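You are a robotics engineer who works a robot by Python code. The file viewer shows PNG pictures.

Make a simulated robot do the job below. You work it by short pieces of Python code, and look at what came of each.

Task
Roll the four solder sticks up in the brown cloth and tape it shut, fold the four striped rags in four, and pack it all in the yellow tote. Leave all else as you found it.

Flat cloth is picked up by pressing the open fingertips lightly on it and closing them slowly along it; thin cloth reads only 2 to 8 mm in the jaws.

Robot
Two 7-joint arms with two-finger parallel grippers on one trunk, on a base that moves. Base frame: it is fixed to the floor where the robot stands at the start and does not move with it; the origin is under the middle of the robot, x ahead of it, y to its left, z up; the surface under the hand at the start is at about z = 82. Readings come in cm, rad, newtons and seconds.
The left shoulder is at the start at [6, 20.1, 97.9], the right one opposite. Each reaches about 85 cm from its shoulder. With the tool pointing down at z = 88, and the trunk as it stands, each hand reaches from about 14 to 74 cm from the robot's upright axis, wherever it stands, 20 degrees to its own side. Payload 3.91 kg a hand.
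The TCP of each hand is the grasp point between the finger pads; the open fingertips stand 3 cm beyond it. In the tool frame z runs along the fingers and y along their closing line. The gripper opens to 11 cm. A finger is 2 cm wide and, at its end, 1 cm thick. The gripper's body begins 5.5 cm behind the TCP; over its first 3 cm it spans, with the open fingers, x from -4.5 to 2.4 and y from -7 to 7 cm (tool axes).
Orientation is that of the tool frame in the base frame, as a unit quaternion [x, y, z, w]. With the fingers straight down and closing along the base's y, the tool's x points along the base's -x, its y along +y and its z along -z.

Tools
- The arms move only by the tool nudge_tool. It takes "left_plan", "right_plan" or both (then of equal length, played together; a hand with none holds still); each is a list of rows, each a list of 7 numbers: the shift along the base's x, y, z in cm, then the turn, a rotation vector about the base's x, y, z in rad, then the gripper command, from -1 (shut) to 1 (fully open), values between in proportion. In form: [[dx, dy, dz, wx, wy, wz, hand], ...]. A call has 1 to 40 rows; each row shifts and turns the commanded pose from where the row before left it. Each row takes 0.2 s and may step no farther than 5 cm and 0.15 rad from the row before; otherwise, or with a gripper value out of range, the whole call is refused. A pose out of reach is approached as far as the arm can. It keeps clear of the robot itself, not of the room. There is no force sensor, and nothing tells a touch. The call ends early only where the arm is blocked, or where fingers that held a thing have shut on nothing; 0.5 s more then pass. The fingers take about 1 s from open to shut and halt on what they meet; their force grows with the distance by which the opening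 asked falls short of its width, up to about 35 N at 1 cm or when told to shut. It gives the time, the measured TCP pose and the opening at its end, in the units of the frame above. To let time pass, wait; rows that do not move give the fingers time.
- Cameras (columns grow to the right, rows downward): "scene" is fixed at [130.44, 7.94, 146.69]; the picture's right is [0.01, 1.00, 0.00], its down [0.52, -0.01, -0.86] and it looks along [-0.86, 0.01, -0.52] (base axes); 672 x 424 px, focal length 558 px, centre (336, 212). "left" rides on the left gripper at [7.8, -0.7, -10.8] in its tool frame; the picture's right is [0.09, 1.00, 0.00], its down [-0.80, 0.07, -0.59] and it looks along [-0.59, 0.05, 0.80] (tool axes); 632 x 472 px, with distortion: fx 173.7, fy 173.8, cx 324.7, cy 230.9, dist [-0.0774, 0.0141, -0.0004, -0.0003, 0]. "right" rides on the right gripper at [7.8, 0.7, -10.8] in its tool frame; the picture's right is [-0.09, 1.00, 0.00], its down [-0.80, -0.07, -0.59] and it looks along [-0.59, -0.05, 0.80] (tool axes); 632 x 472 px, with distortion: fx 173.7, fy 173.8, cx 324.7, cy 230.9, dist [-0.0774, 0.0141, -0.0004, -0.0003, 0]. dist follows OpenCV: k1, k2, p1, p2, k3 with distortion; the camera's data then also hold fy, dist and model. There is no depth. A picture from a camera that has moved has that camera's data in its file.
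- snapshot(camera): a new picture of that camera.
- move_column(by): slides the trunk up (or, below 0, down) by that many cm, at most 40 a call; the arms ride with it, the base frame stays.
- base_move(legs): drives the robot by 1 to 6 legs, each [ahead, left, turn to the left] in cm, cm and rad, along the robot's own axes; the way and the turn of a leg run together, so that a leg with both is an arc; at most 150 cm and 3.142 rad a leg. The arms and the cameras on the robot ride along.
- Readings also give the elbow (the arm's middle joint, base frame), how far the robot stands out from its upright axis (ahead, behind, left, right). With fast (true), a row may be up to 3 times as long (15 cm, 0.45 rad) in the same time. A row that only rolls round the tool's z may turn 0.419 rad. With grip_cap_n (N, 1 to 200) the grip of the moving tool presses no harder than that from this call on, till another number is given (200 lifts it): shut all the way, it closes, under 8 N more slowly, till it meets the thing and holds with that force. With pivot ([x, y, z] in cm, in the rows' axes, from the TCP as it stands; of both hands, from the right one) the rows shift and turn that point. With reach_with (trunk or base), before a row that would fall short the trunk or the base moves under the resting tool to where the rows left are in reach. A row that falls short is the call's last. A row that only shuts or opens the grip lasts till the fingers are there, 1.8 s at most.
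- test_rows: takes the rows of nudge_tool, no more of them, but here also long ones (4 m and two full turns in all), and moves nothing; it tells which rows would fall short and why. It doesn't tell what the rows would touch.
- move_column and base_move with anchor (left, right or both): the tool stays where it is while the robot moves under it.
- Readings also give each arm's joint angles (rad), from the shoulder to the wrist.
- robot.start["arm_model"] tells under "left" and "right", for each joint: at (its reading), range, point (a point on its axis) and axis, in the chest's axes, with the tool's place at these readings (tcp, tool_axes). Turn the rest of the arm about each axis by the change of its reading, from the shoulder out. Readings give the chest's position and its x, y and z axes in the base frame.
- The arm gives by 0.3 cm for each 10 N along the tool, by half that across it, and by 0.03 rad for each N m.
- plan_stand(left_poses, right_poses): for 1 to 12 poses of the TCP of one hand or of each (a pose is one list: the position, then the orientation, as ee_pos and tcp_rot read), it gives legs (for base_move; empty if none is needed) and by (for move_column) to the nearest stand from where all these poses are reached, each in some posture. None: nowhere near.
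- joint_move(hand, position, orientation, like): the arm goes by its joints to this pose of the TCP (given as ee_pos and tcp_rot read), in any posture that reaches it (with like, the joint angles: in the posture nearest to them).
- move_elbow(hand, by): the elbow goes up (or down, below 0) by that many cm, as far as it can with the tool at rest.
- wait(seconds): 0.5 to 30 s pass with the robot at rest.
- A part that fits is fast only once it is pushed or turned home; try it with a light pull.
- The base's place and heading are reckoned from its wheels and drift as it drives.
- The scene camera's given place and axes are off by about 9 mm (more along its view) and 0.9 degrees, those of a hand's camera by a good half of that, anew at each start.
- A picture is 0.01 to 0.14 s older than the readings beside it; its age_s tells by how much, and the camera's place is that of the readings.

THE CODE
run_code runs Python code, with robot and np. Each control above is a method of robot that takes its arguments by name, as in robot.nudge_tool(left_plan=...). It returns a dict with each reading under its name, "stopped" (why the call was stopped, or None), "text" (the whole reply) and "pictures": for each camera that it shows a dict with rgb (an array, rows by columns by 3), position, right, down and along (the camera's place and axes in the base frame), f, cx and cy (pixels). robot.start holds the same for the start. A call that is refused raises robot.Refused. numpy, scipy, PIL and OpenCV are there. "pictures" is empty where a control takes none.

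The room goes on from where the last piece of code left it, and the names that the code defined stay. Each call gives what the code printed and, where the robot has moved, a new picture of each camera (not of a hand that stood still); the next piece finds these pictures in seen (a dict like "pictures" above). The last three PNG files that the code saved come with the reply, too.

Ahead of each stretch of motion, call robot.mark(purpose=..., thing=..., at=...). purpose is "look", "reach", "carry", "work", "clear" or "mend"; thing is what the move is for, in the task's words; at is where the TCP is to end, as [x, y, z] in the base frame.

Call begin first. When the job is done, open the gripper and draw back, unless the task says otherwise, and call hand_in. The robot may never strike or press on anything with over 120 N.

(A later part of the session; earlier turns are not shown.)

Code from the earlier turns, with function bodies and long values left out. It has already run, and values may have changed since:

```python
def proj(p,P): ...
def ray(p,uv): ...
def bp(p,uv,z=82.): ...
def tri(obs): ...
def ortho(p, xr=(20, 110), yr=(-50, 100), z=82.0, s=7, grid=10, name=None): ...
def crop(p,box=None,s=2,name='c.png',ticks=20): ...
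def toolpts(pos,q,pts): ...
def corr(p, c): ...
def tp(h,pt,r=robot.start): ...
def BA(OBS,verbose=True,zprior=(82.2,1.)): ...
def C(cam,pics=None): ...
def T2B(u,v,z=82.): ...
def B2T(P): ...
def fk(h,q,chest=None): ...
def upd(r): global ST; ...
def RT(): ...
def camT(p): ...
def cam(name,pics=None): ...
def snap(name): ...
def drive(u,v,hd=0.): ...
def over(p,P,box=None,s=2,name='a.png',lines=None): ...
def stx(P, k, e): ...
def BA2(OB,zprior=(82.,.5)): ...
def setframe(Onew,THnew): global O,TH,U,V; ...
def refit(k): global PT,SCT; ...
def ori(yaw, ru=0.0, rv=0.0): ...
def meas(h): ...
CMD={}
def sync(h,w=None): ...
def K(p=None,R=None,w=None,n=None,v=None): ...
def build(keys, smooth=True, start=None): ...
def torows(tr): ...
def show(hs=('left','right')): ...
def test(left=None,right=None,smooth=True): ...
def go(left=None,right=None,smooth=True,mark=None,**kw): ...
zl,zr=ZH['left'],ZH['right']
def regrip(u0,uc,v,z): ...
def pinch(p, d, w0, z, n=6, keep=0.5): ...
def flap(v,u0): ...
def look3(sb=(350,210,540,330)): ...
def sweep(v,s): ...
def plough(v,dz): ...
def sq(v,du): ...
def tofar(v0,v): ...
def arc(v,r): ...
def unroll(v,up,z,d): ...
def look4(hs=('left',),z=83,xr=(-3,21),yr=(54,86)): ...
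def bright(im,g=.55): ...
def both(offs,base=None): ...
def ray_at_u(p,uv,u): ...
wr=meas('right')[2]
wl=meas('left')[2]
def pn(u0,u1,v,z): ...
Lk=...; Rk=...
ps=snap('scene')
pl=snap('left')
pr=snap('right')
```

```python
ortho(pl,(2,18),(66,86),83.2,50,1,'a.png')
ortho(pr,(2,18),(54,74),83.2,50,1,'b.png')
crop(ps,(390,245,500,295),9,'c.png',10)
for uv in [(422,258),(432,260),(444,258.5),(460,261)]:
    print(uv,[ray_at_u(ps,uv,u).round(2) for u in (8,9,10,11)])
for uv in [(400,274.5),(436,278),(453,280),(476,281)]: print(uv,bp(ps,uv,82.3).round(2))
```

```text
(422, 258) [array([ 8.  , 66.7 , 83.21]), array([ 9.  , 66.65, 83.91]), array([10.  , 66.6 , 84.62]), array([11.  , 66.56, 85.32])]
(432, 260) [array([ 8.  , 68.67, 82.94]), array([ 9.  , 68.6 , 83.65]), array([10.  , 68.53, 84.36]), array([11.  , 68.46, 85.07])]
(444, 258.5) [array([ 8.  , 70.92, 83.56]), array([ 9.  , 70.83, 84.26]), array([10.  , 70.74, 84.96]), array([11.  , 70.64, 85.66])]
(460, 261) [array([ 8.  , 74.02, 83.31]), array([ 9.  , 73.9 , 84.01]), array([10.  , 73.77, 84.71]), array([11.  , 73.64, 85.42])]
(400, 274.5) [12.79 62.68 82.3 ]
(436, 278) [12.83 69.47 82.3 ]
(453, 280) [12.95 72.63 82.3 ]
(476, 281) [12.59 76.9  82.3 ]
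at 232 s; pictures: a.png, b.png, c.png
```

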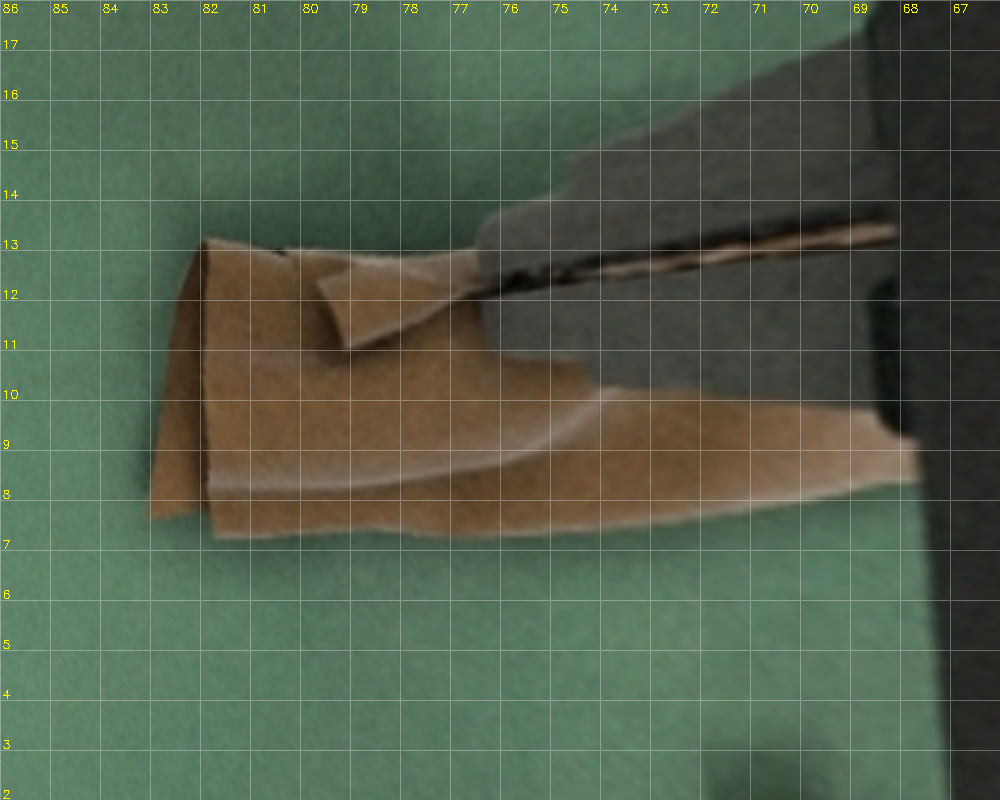

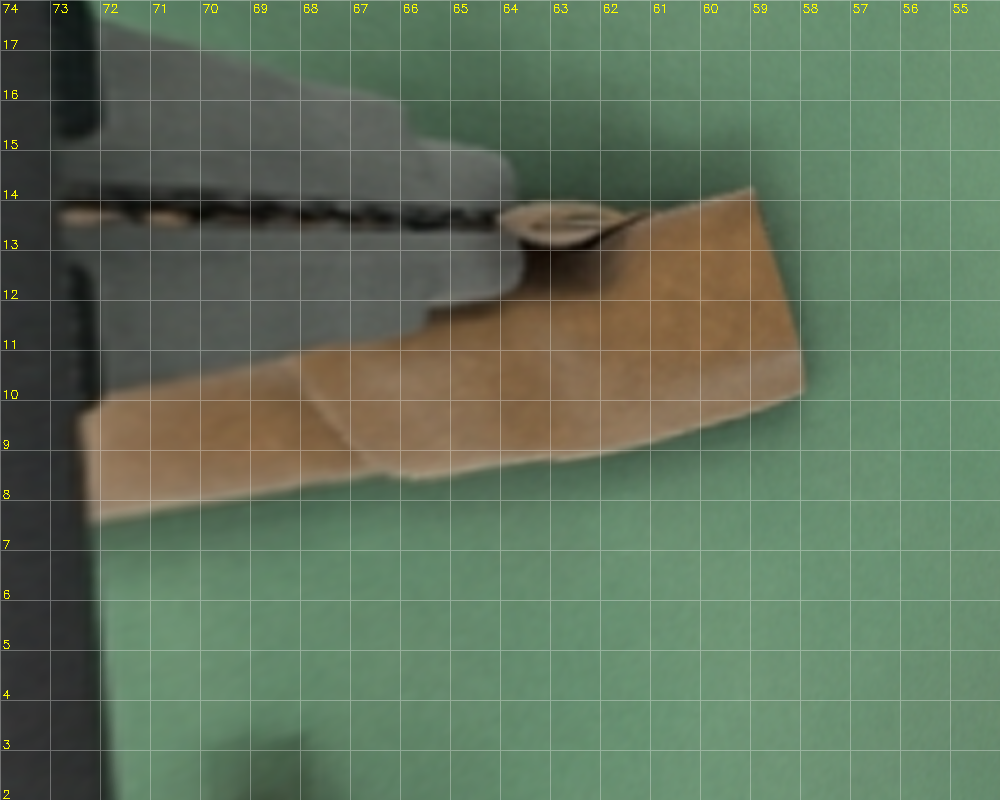

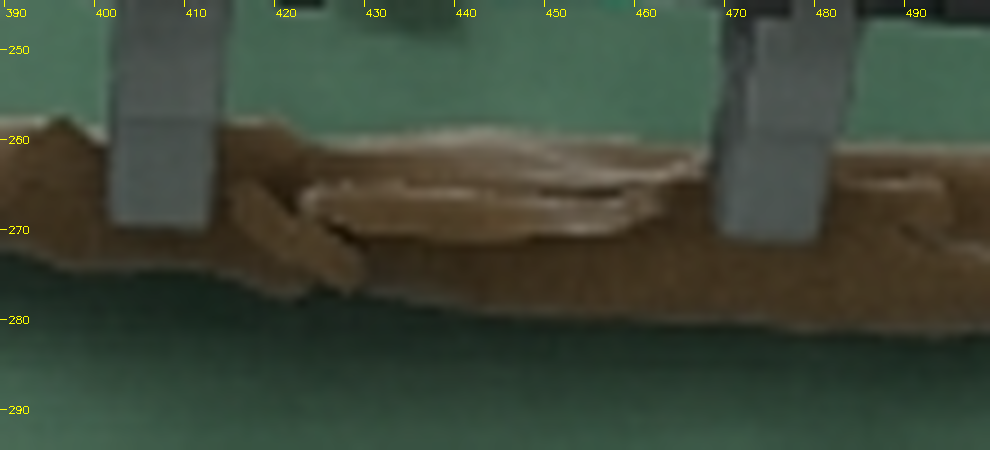

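```python
Lk=[K([11.6,76.1,84.6],n=2),K([11.2,76.1,83.95],n=3),K(n=1)]
Rk=[K([12.8,63.9,84.5],n=2),K([12.5,63.9,83.9],n=3),K(n=1)]
go(Lk,Rk,mark=('work','roll the solder sticks up in the brown cloth'))
show()
ps=snap('scene'); pl=snap('left'); pr=snap('right')
ortho(pl,(2,18),(66,86),83.2,50,1,'a.png')
ortho(pr,(2,18),(54,74),83.2,50,1,'b.png')
crop(ps,(370,240,520,295),7,'c.png',10)
```

```text
left tip [11.25 76.24 84.4 ] err [0.05 0.14 0.45] rot err [-0.39 -0.13 -0.07] w 0.18 elbow [ -5.  95. 128.] q [-0.25  0.46  0.23  2.04 -0.54  0.88 -0.63]
right tip [12.96 64.01 84.33] err [0.46 0.11 0.43] rot err [ 0.42 -0.76  0.09] w 0.2 elbow [ -2.  44. 127.] q [-0.35  0.57  0.23  1.94 -0.55  0.9  -0.7 ]
at 233 s; pictures: scene, right, left, a.png, b.png, c.png
```

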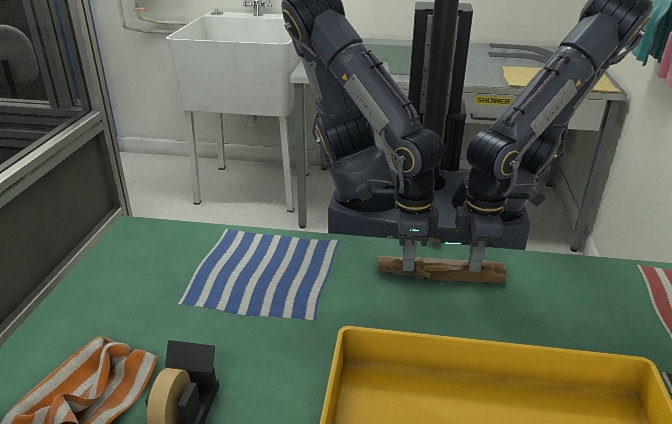

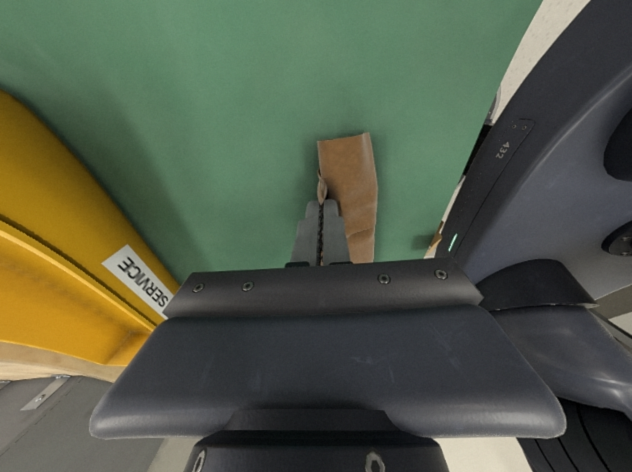

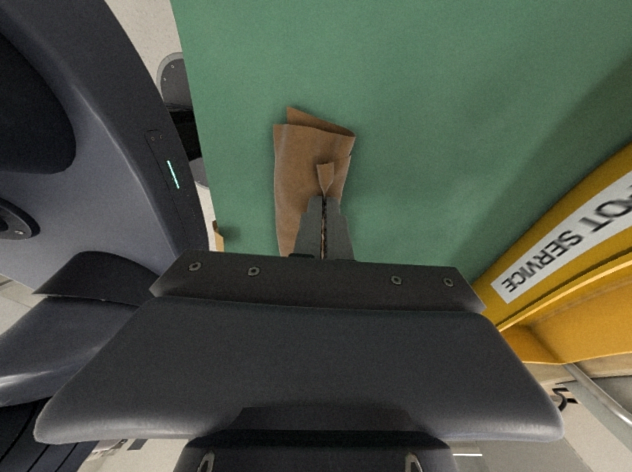

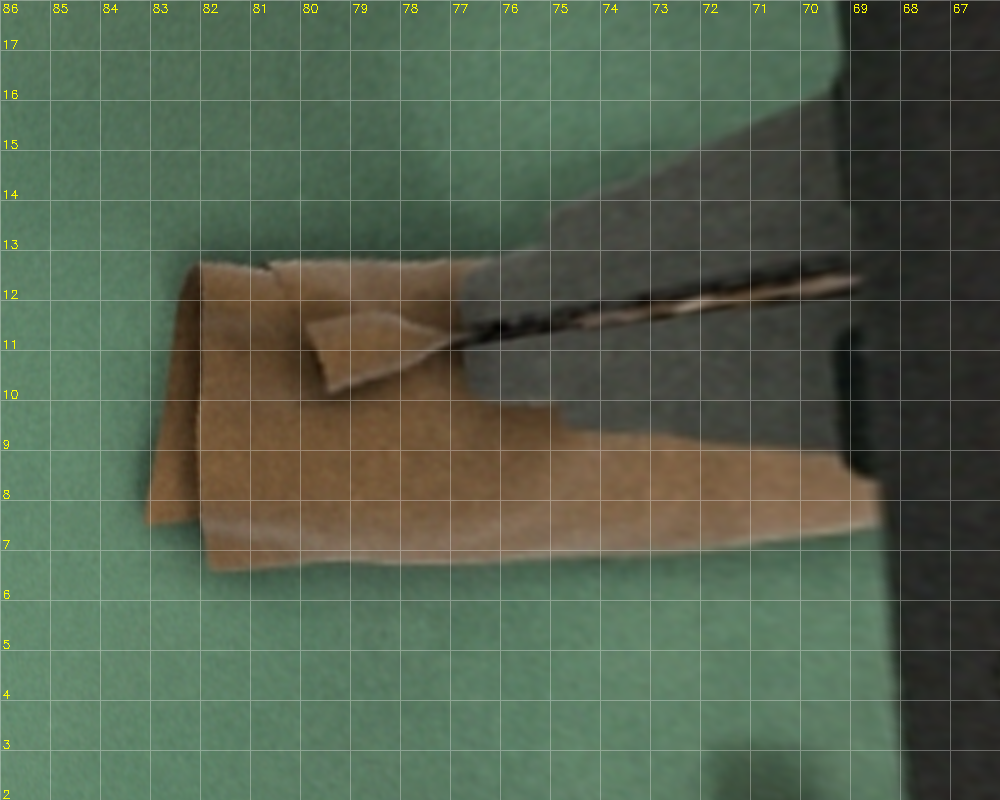

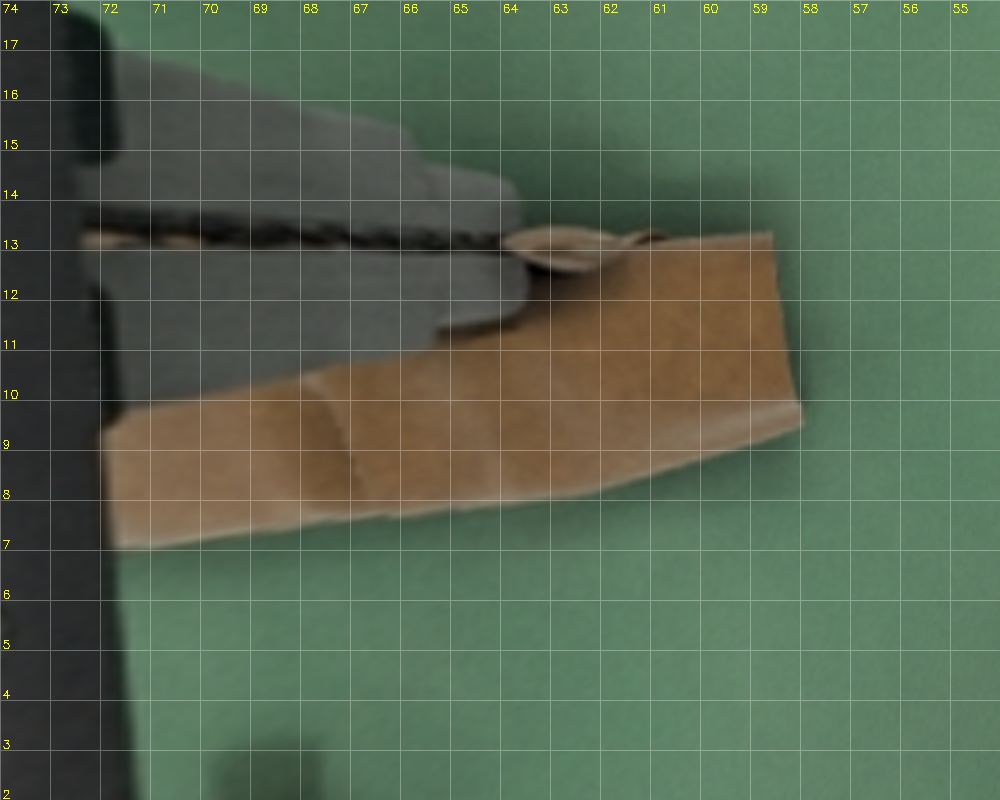

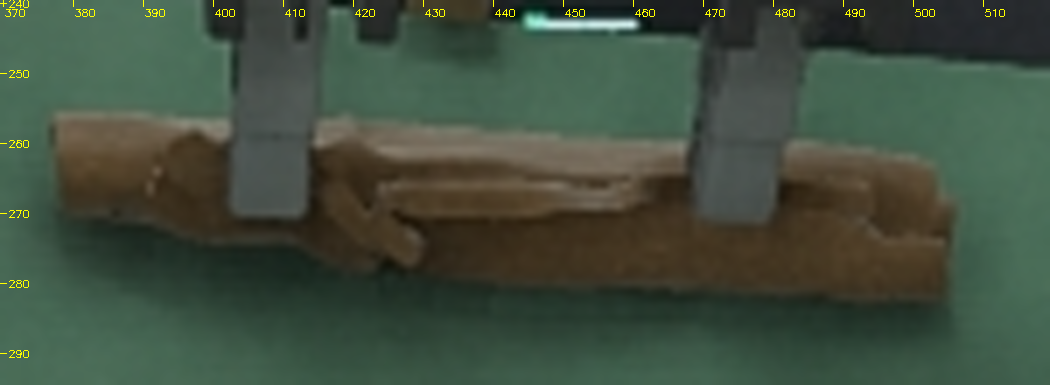

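```python
Lk=[K([11.2,76.1,84.6],n=1),K([10.8,76.1,84.6],w=1.6,n=3),K([10.7,76.1,84.3],n=1),K([9.0,76.0,84.25],n=4),K([7.4,75.9,83.75],n=4),K([7.2,75.9,87.5],n=2)]
Rk=[K([12.85,63.9,84.55],n=1),K([12.4,63.9,84.55],w=1.6,n=3),K([12.3,63.9,84.25],n=1),K([10.4,63.8,84.2],n=4),K([8.8,63.7,83.8],n=4),K([8.6,63.7,87.5],n=2)]
go(Lk,Rk,smooth=False,mark=('work','roll the solder sticks up in the brown cloth'))
show()
ps=snap('scene'); pl=snap('left'); pr=snap('right')
ortho(pl,(-2,18),(64,86),83.6,45,1,'a.png')
ortho(pr,(-2,18),(54,76),83.6,45,1,'b.png')
crop(ps,(370,230,520,295),7,'c.png',10)
```

```text
left tip [ 7.18 76.05 87.54] err [-0.02  0.15  0.04] rot err [-0.02  0.16 -0.07] w 1.58 elbow [ -9.  96. 129.] q [-0.3   0.33  0.28  2.12 -0.47  0.96 -0.6 ]
right tip [ 8.7  63.69 87.42] err [ 0.1  -0.01 -0.08] rot err [ 0.02 -0.16  0.09] w 1.55 elbow [ -6.  42. 128.] q [-0.39  0.44  0.27  2.02 -0.48  0.97 -0.67]
at 238 s; pictures: scene, right, left, a.png, b.png, c.png
```

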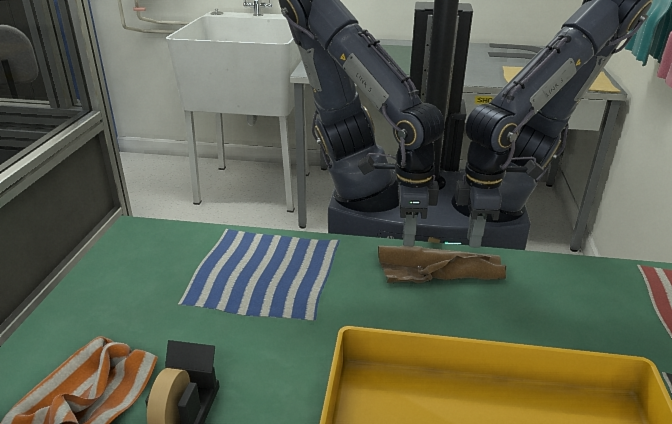

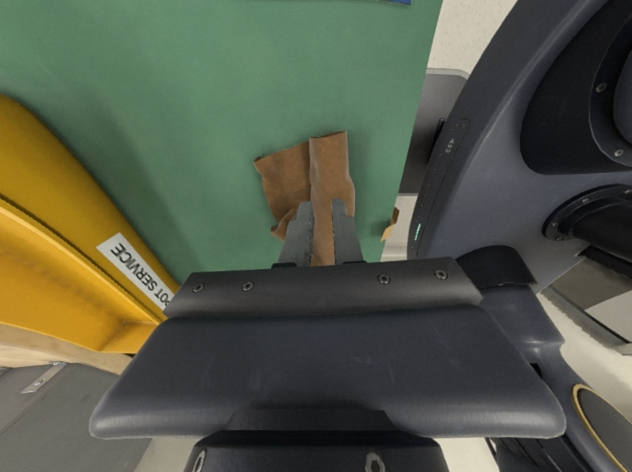

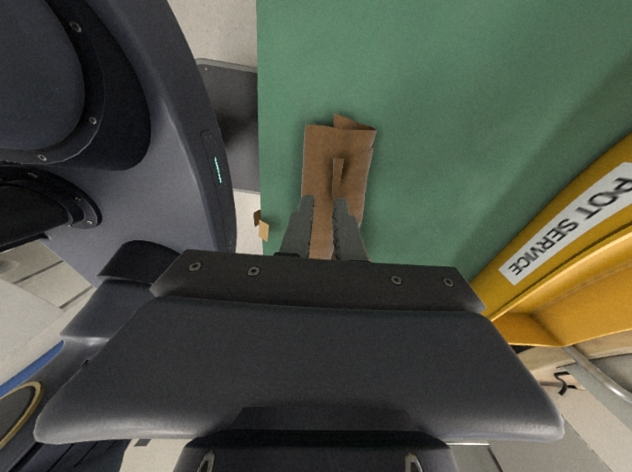

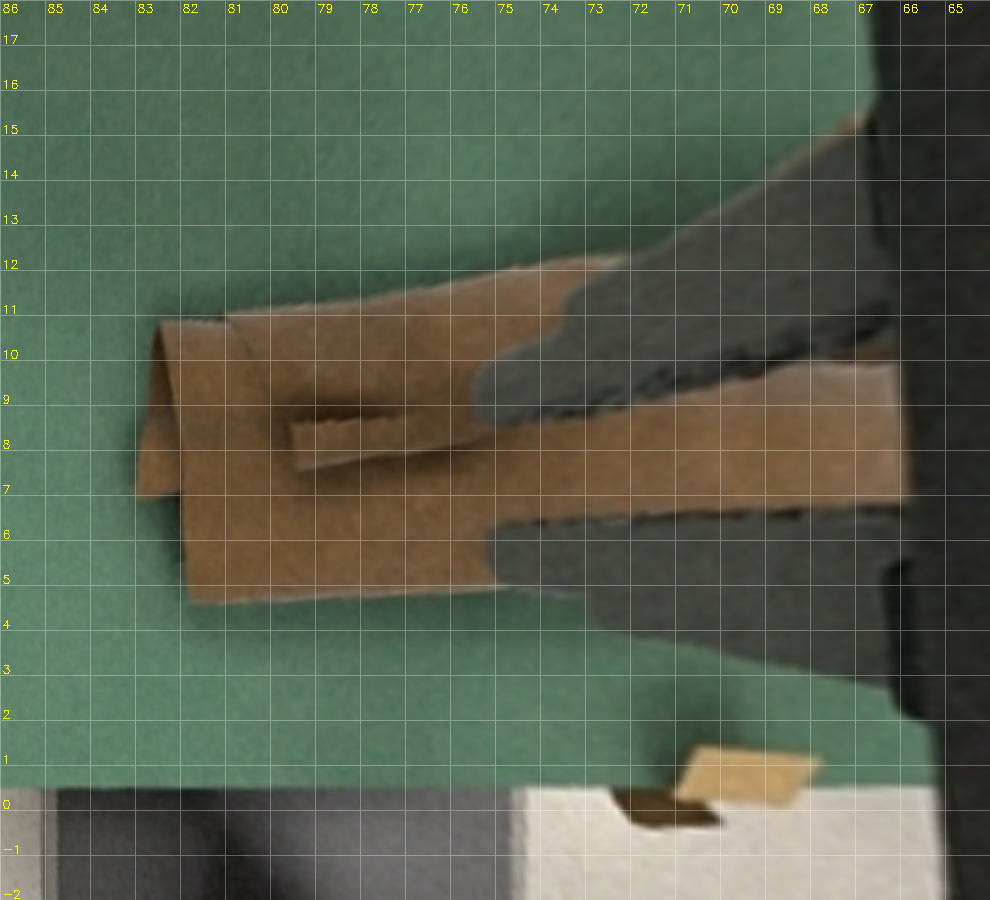

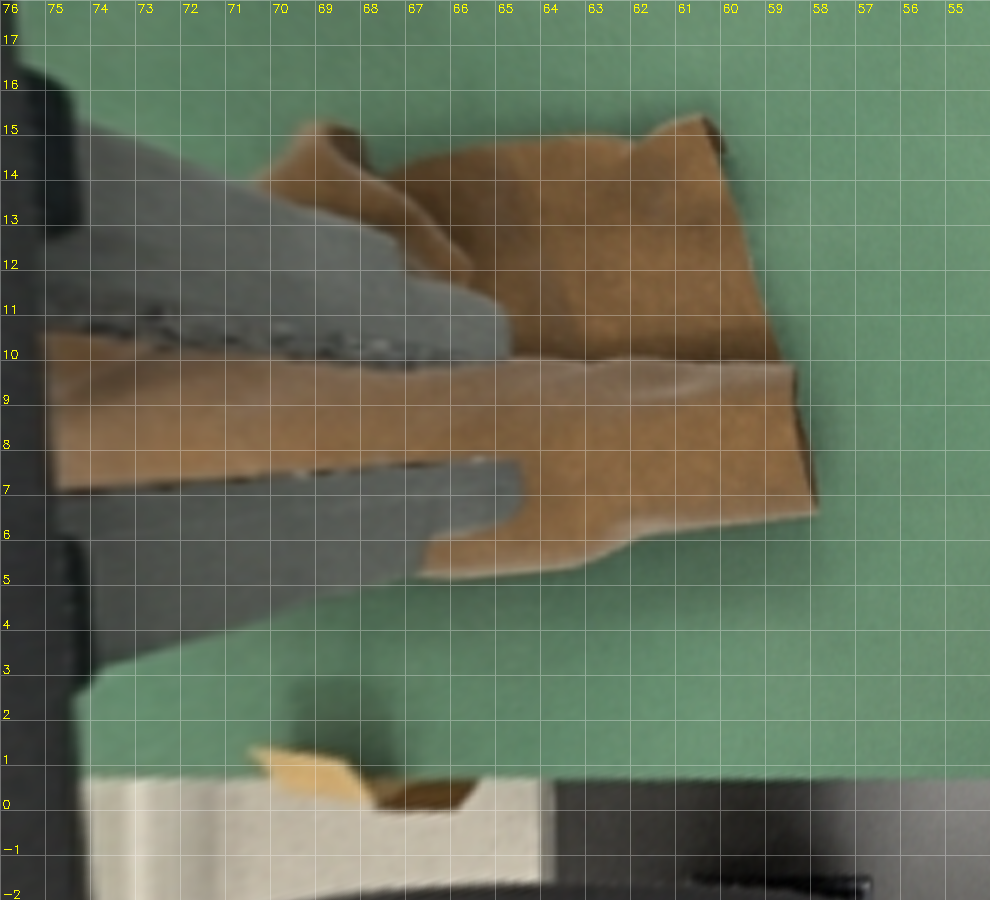

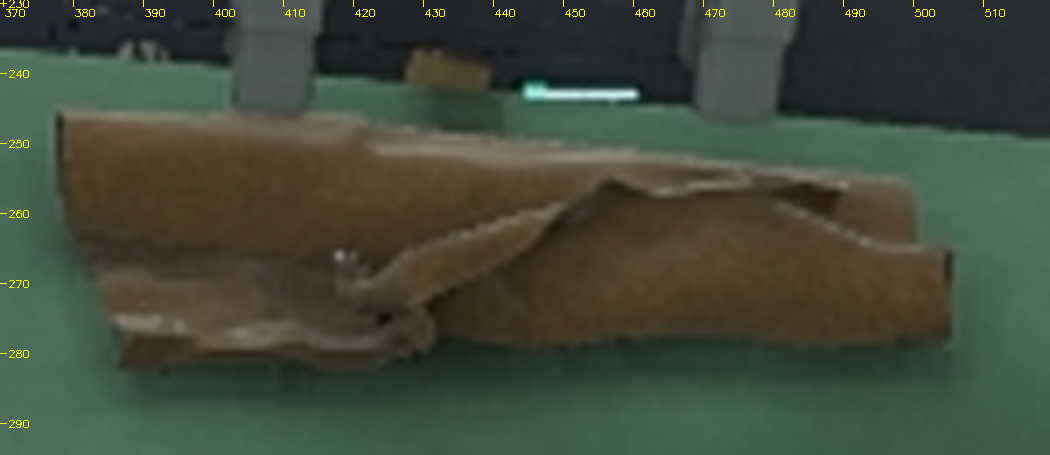

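```python
crop(pr,(240,110,400,270),6,'a.png',10)
crop(pl,(240,100,400,260),6,'b.png',10)
crop(ps,(370,235,440,290),14,'c.png',5)
```

```text
at 238 s; pictures: a.png, b.png, c.png
```

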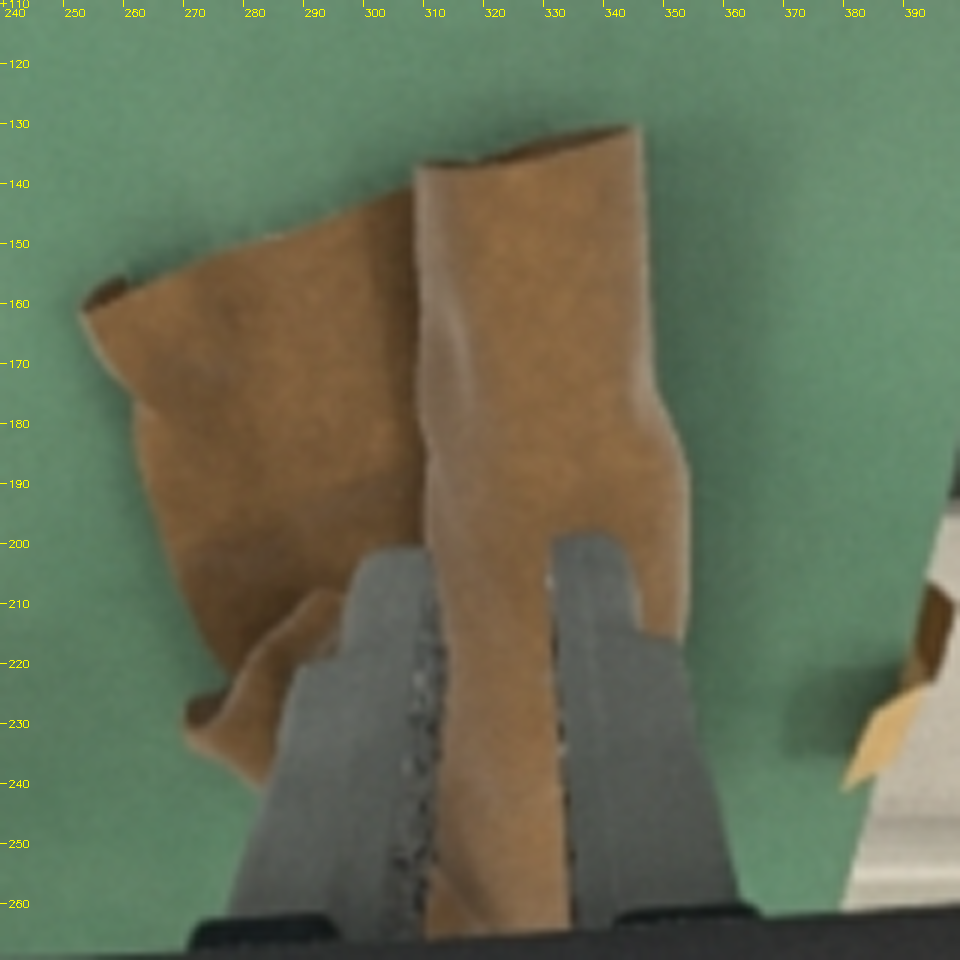

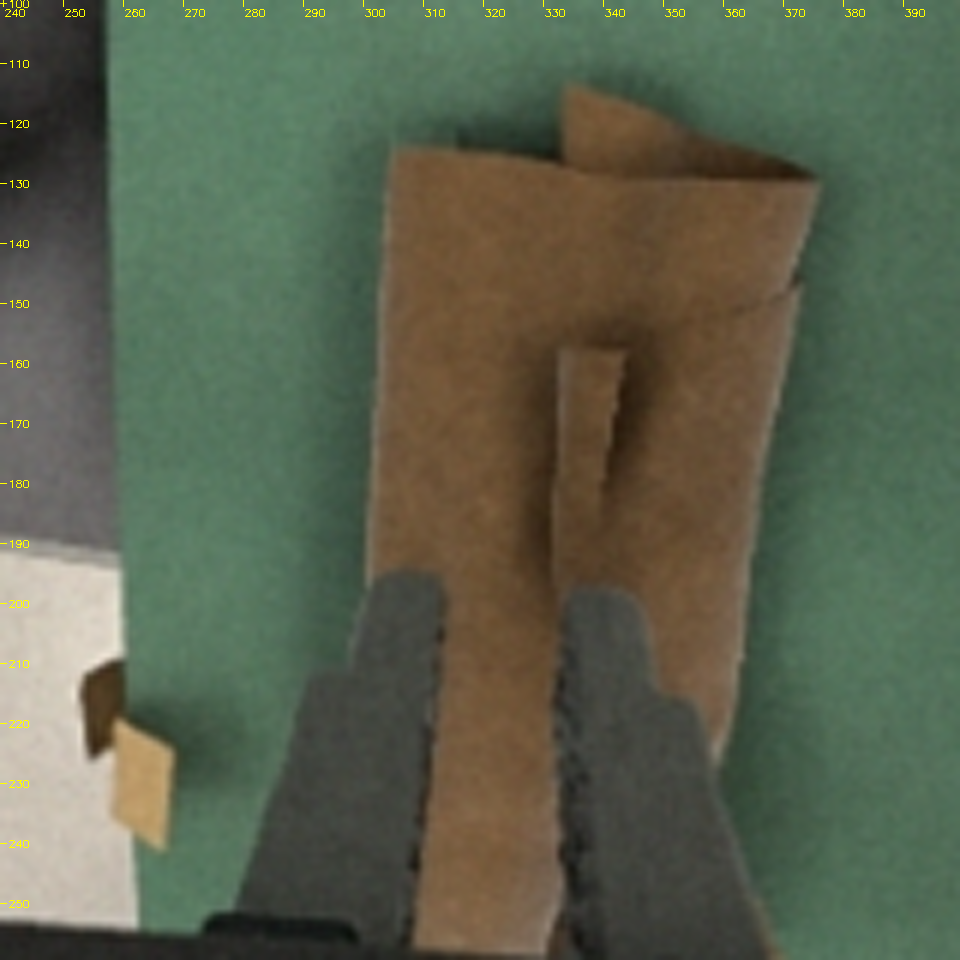

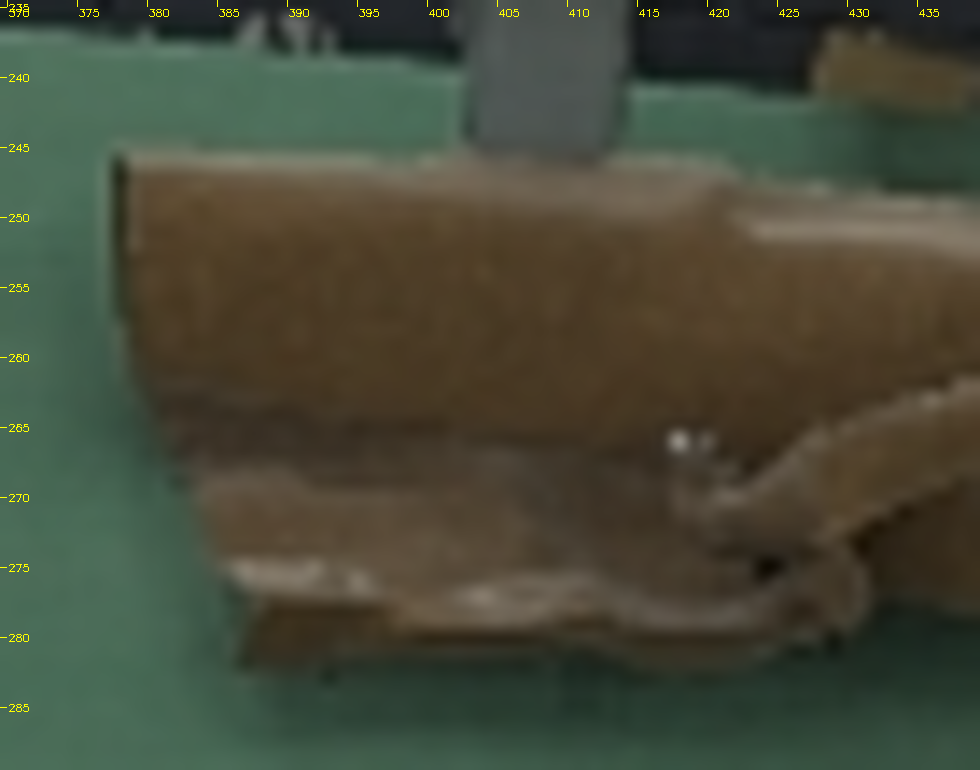

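```python
print(tri([(ps,(377.7,245.7)),(pr,(345.5,130.5))]))
print(tri([(ps,(377.7,245.7)),(pr,(325,135))]))
print('flap corner',tri([(ps,(385.5,275)),(pr,(253,161.5))]))
print('left corner',tri([(ps,(489,256)),(pl,(333,157.5))]),tri([(ps,(489,258)),(pl,(343.5,158))]))
print('left rear end',tri([(ps,(499,255)),(pl,(305,124.5))]))
print('tape L top',tri([(pl,(268.3,224)),(pr,(380,241))]),'R top',tri([(pl,(267,241.3)),(pr,(385,227.5))]))
print('tape L low',tri([(pl,(252.7,214)),(pr,(395,222.5))]),'R low',tri([(pl,(254.5,226)),(pr,(398.3,210))]))
crop(pl,(240,195,290,255),14,'a.png',5); crop(pr,(365,195,415,255),14,'b.png',5)
```

```text
(array([ 6.72, 57.8 , 84.31]), [array([-0.2,  0. ]), array([0. , 0.5])])
(array([ 8.46, 57.94, 85.51]), [array([ 0.1, -0. ]), array([-0. , -0.3])])
flap corner (array([15.35, 60.17, 83.85]), [array([ 0.9, -0.1]), array([-0.5, -1.8])])
left corner (array([ 7.45, 79.52, 84.65]), [array([0.7, 0.3]), array([-0.7,  1.4])]) (array([ 8.34, 79.54, 84.76]), [array([1.3, 0.5]), array([-1.4,  2.7])])
left rear end (array([ 4.6 , 81.75, 83.22]), [array([-0.2, -0.1]), array([ 0.2, -0.5])])
tape L top (array([ 1.36, 70.49, 83.5 ]), [array([-0.2,  0. ]), array([-0.2, -0. ])]) R top (array([ 1.28, 68.05, 83.91]), [array([ 0., -0.]), array([0., 0.])])
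tape L low (array([-1.52, 69.62, 80.49]), [array([ 0.5, -0.1]), array([0.5, 0.1])]) R low (array([-1.45, 67.59, 80.48]), [array([ 0.1, -0. ]), array([0.2, 0. ])])
at 238 s; pictures: a.png, b.png
```

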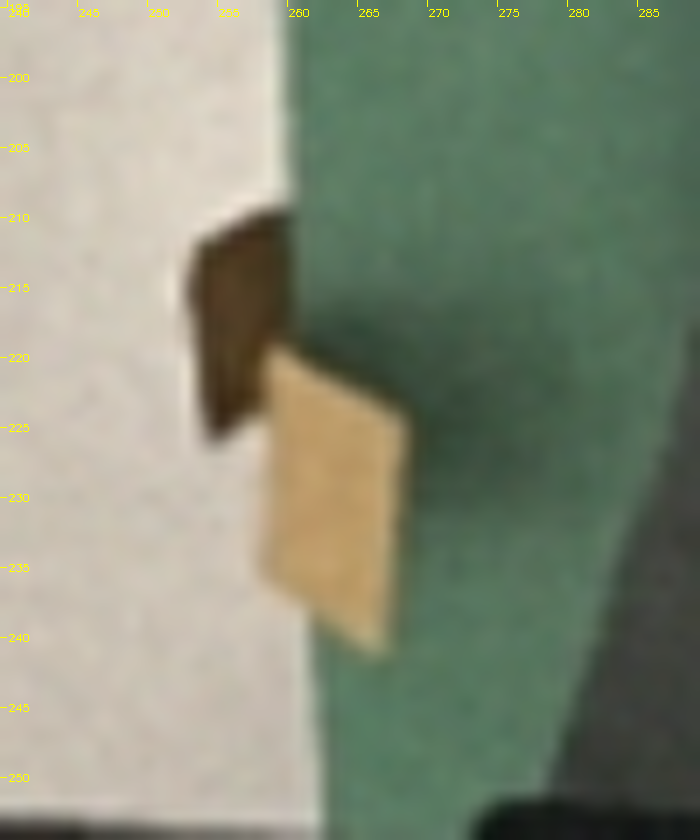

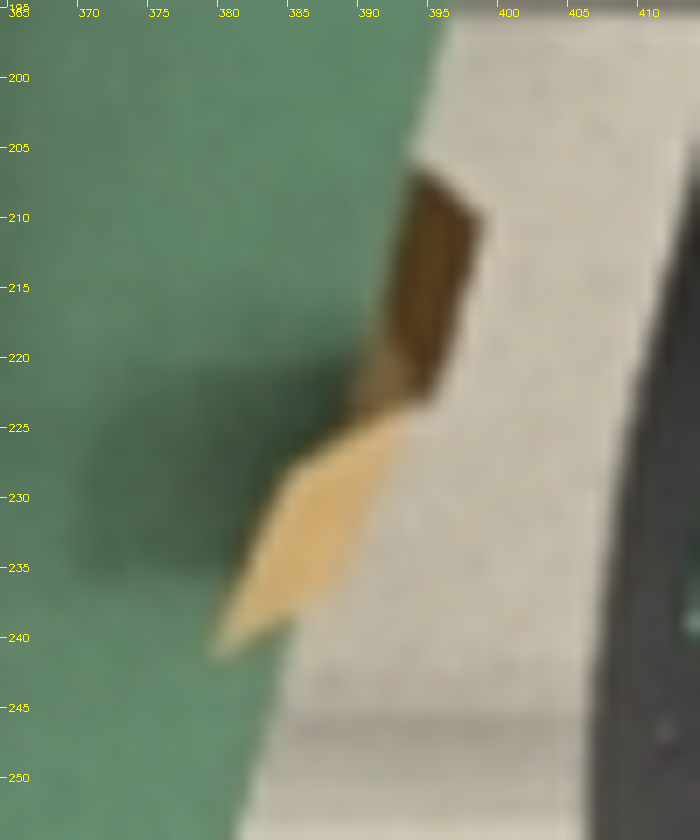

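```python
Rk=[K([13.6,63.9,86.5],ori(92),w=2.6,n=3)]
go(None,Rk,mark=('reach','brown cloth'))
pr=snap('right'); ortho(pr,(2,20),(56,76),82.8,48,1,'a.png'); crop(pr,(240,110,420,275),5.5,'b.png',10); show(['right'])
```

```text
right tip [13.65 63.84 86.36] err [ 0.05 -0.06 -0.14] rot err [-0.15 -0.18  0.22] w 2.56 elbow [ -3.  43. 127.] q [-0.35  0.55  0.23  1.88 -0.51  0.98 -0.7 ]
at 239 s; pictures: scene, right, a.png, b.png
```

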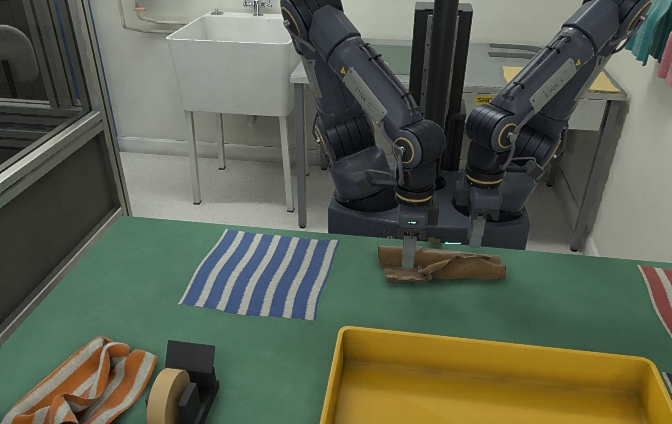

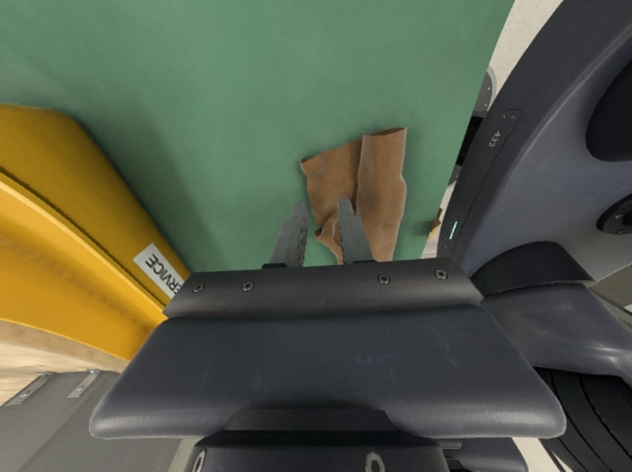

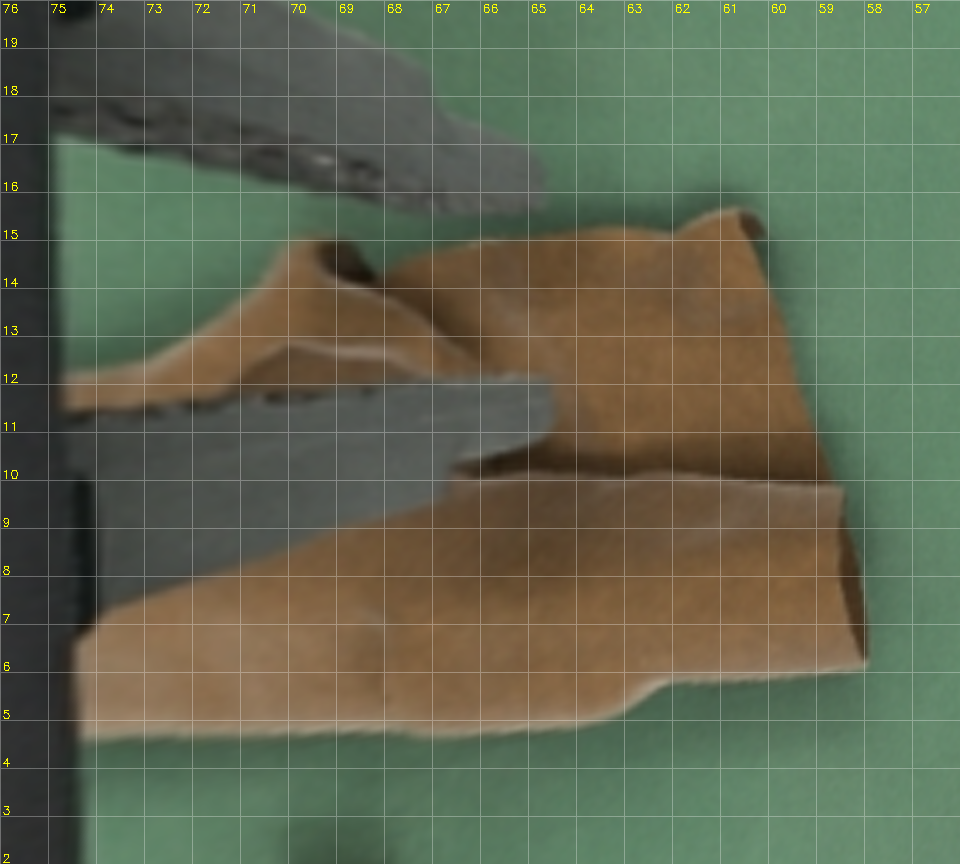

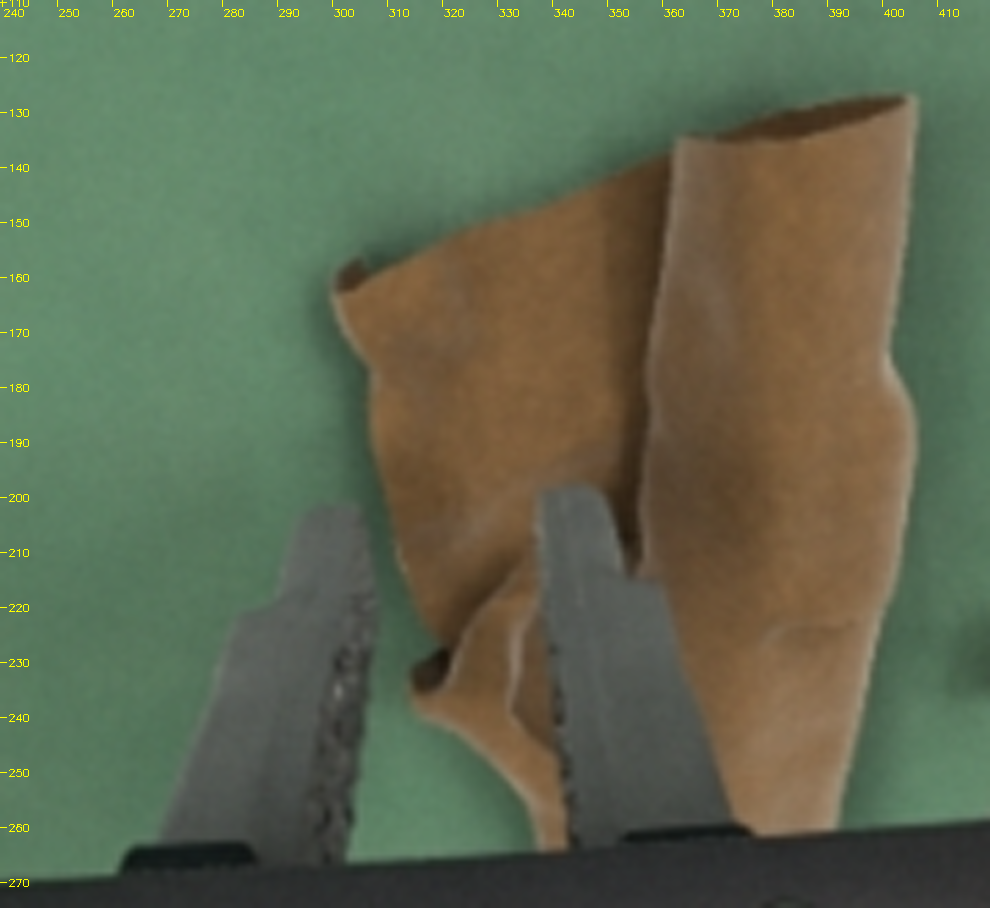

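```python
Rk=pn(13.2,15.8,64.0,zr+.0)
go(None,Rk,smooth=False,mark=('reach','brown cloth'))
show(['right'])
if meas('right')[2]>.08:
    Rk=[K([12.4,64,84.0],n=2),K([10.6,64,85.4],ori(92,0,-8),n=3),K([8.7,64,85.5],ori(92,0,-16),n=3)]
    go(None,Rk,mark=('work','roll the solder sticks up in the brown cloth'))
    show(['right'])
ps=snap('scene'); pl=snap('left'); pr=snap('right')
ortho(pl,(-2,18),(64,86),83.6,45,1,'a.png')
crop(pr,(240,110,420,275),5.5,'b.png',10)
crop(ps,(370,230,520,295),7,'c.png',10)
```

```text
right tip [13.62 63.98 82.07] err [ 0.27 -0.02  0.11] rot err [ 0.14 -0.56  0.13] w 0.18 elbow [ -1.  45. 126.] q [-0.35  0.63  0.19  1.93 -0.57  0.85 -0.65]
right tip [ 8.69 63.95 85.4 ] err [-0.01 -0.05 -0.1 ] rot err [0.1  0.   0.16] w 0.18 elbow [ -8.  44. 130.] q [-0.6   0.4   0.13  2.23 -0.82  0.7  -0.24]
at 244 s; pictures: scene, right, a.png, b.png, c.png
```

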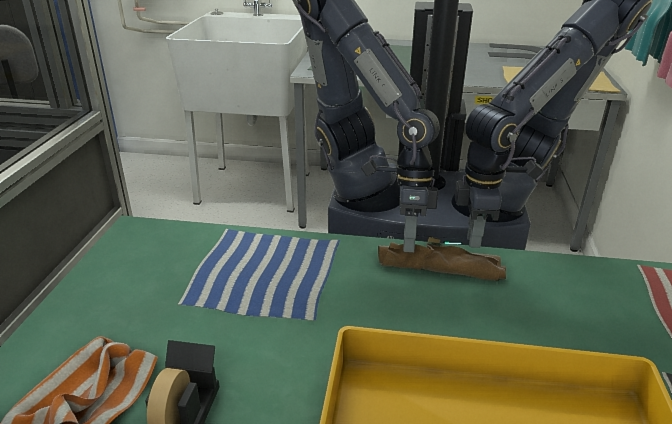

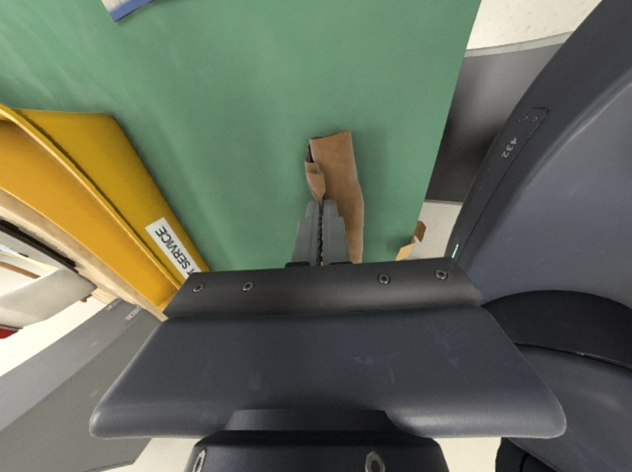

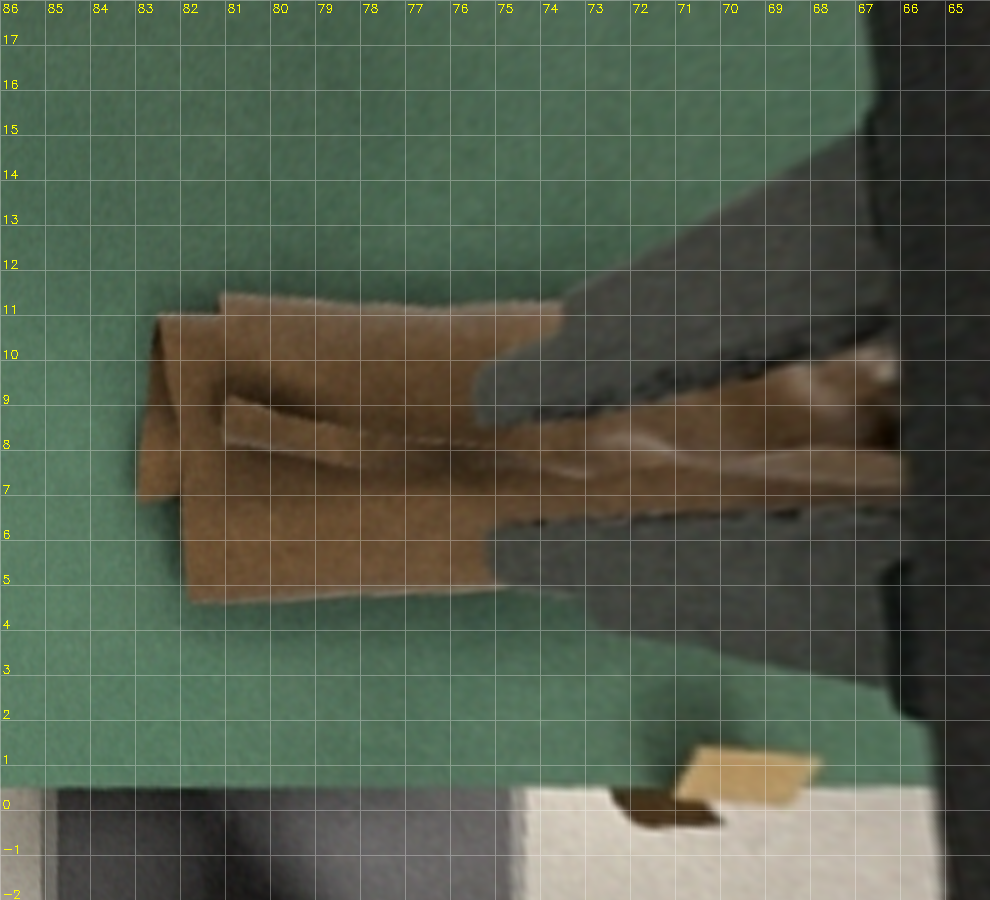

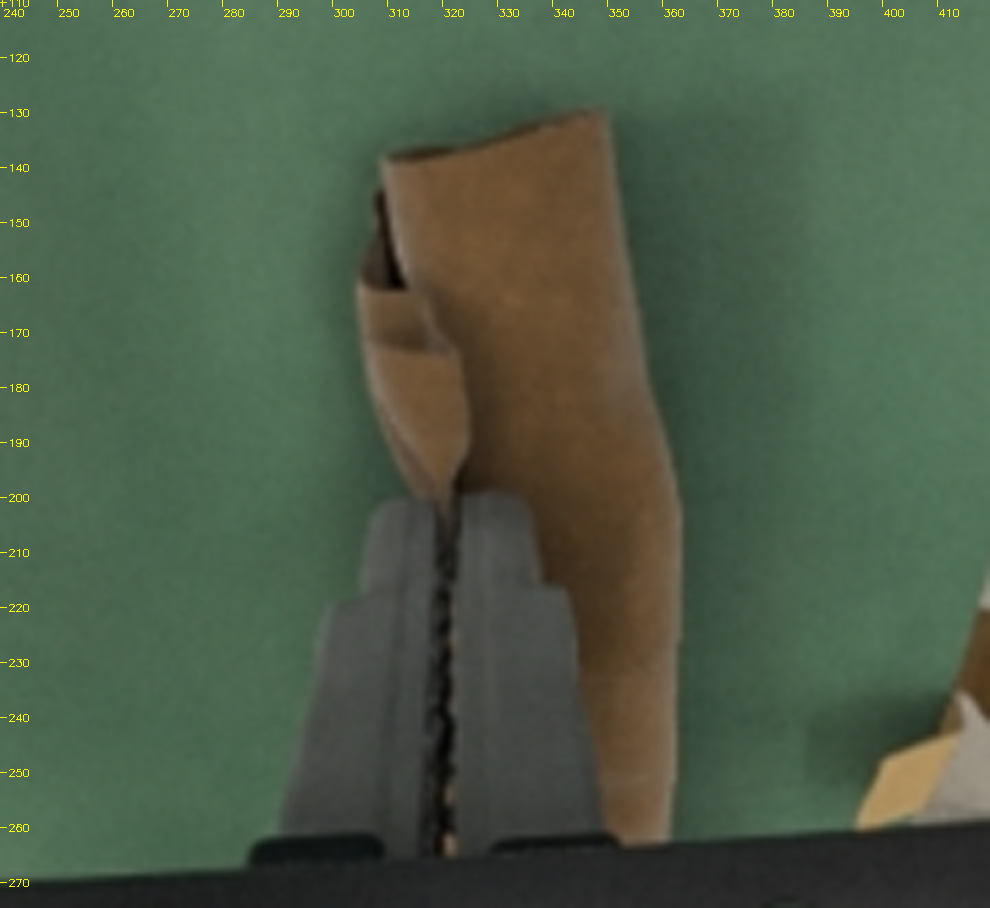

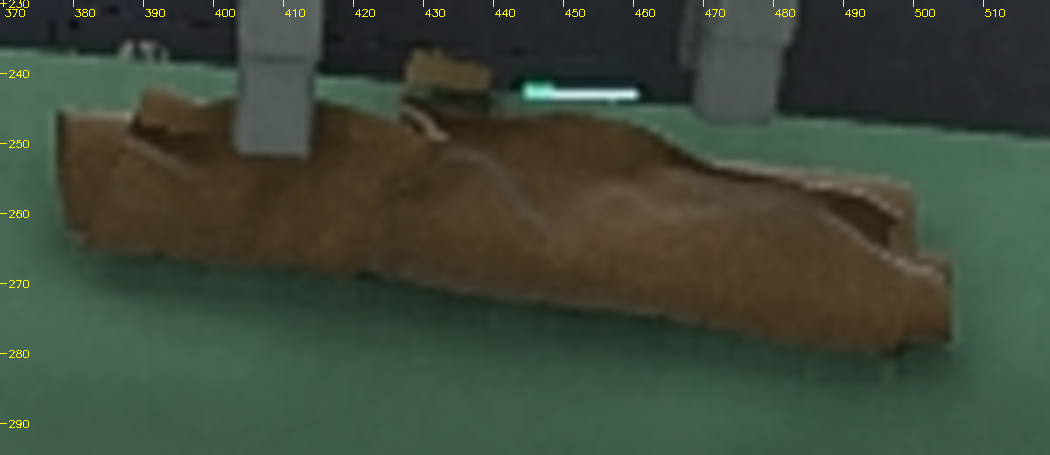

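```python
Rk=[K([8.0,64,85.3],ori(92,0,-8),n=2),K([7.4,64,85.15],ori(92),w=1.4,n=3),K([4.6,64,85.0],n=4),K([3.8,62,88.5],n=2),K([3,57,90],n=2)]
Lk=[K([8,76,87.5],n=2),K([10,76,87.5],ori(-88),w=.8,n=3),K([12,75.5,87.3],w=0,n=4),K([12.3,74,87],n=2),K([12,71.5,86.6],n=2)]
if test(Lk,Rk):
    go(Lk,Rk,mark=('work','roll the solder sticks up in the brown cloth','right'))
    show()
ps=snap('scene'); pl=snap('left'); pr=snap('right')
ortho(pl,(-2,18),(60,86),84,40,1,'a.png')
ortho(pr,(-2,18),(54,78),84,42,1,'b.png')
crop(ps,(370,230,520,295),7,'c.png',10)
```

```text
13 rows: every row is in reach
left tip [11.96 71.62 86.55] err [-0.04  0.12 -0.05] rot err [0.   0.   0.06] w 0.0 elbow [ -4.  93. 127.] q [-0.35  0.52  0.27  1.93 -0.52  0.98 -0.6 ]
right tip [ 3.07 56.99 89.91] err [ 0.07 -0.01 -0.09] rot err [ 0.02 -0.16  0.13] w 1.37 elbow [-15.  37. 130.] q [-0.33  0.13  0.26  2.24 -0.39  1.01 -0.78]
at 248 s; pictures: scene, right, left, a.png, b.png, c.png
```

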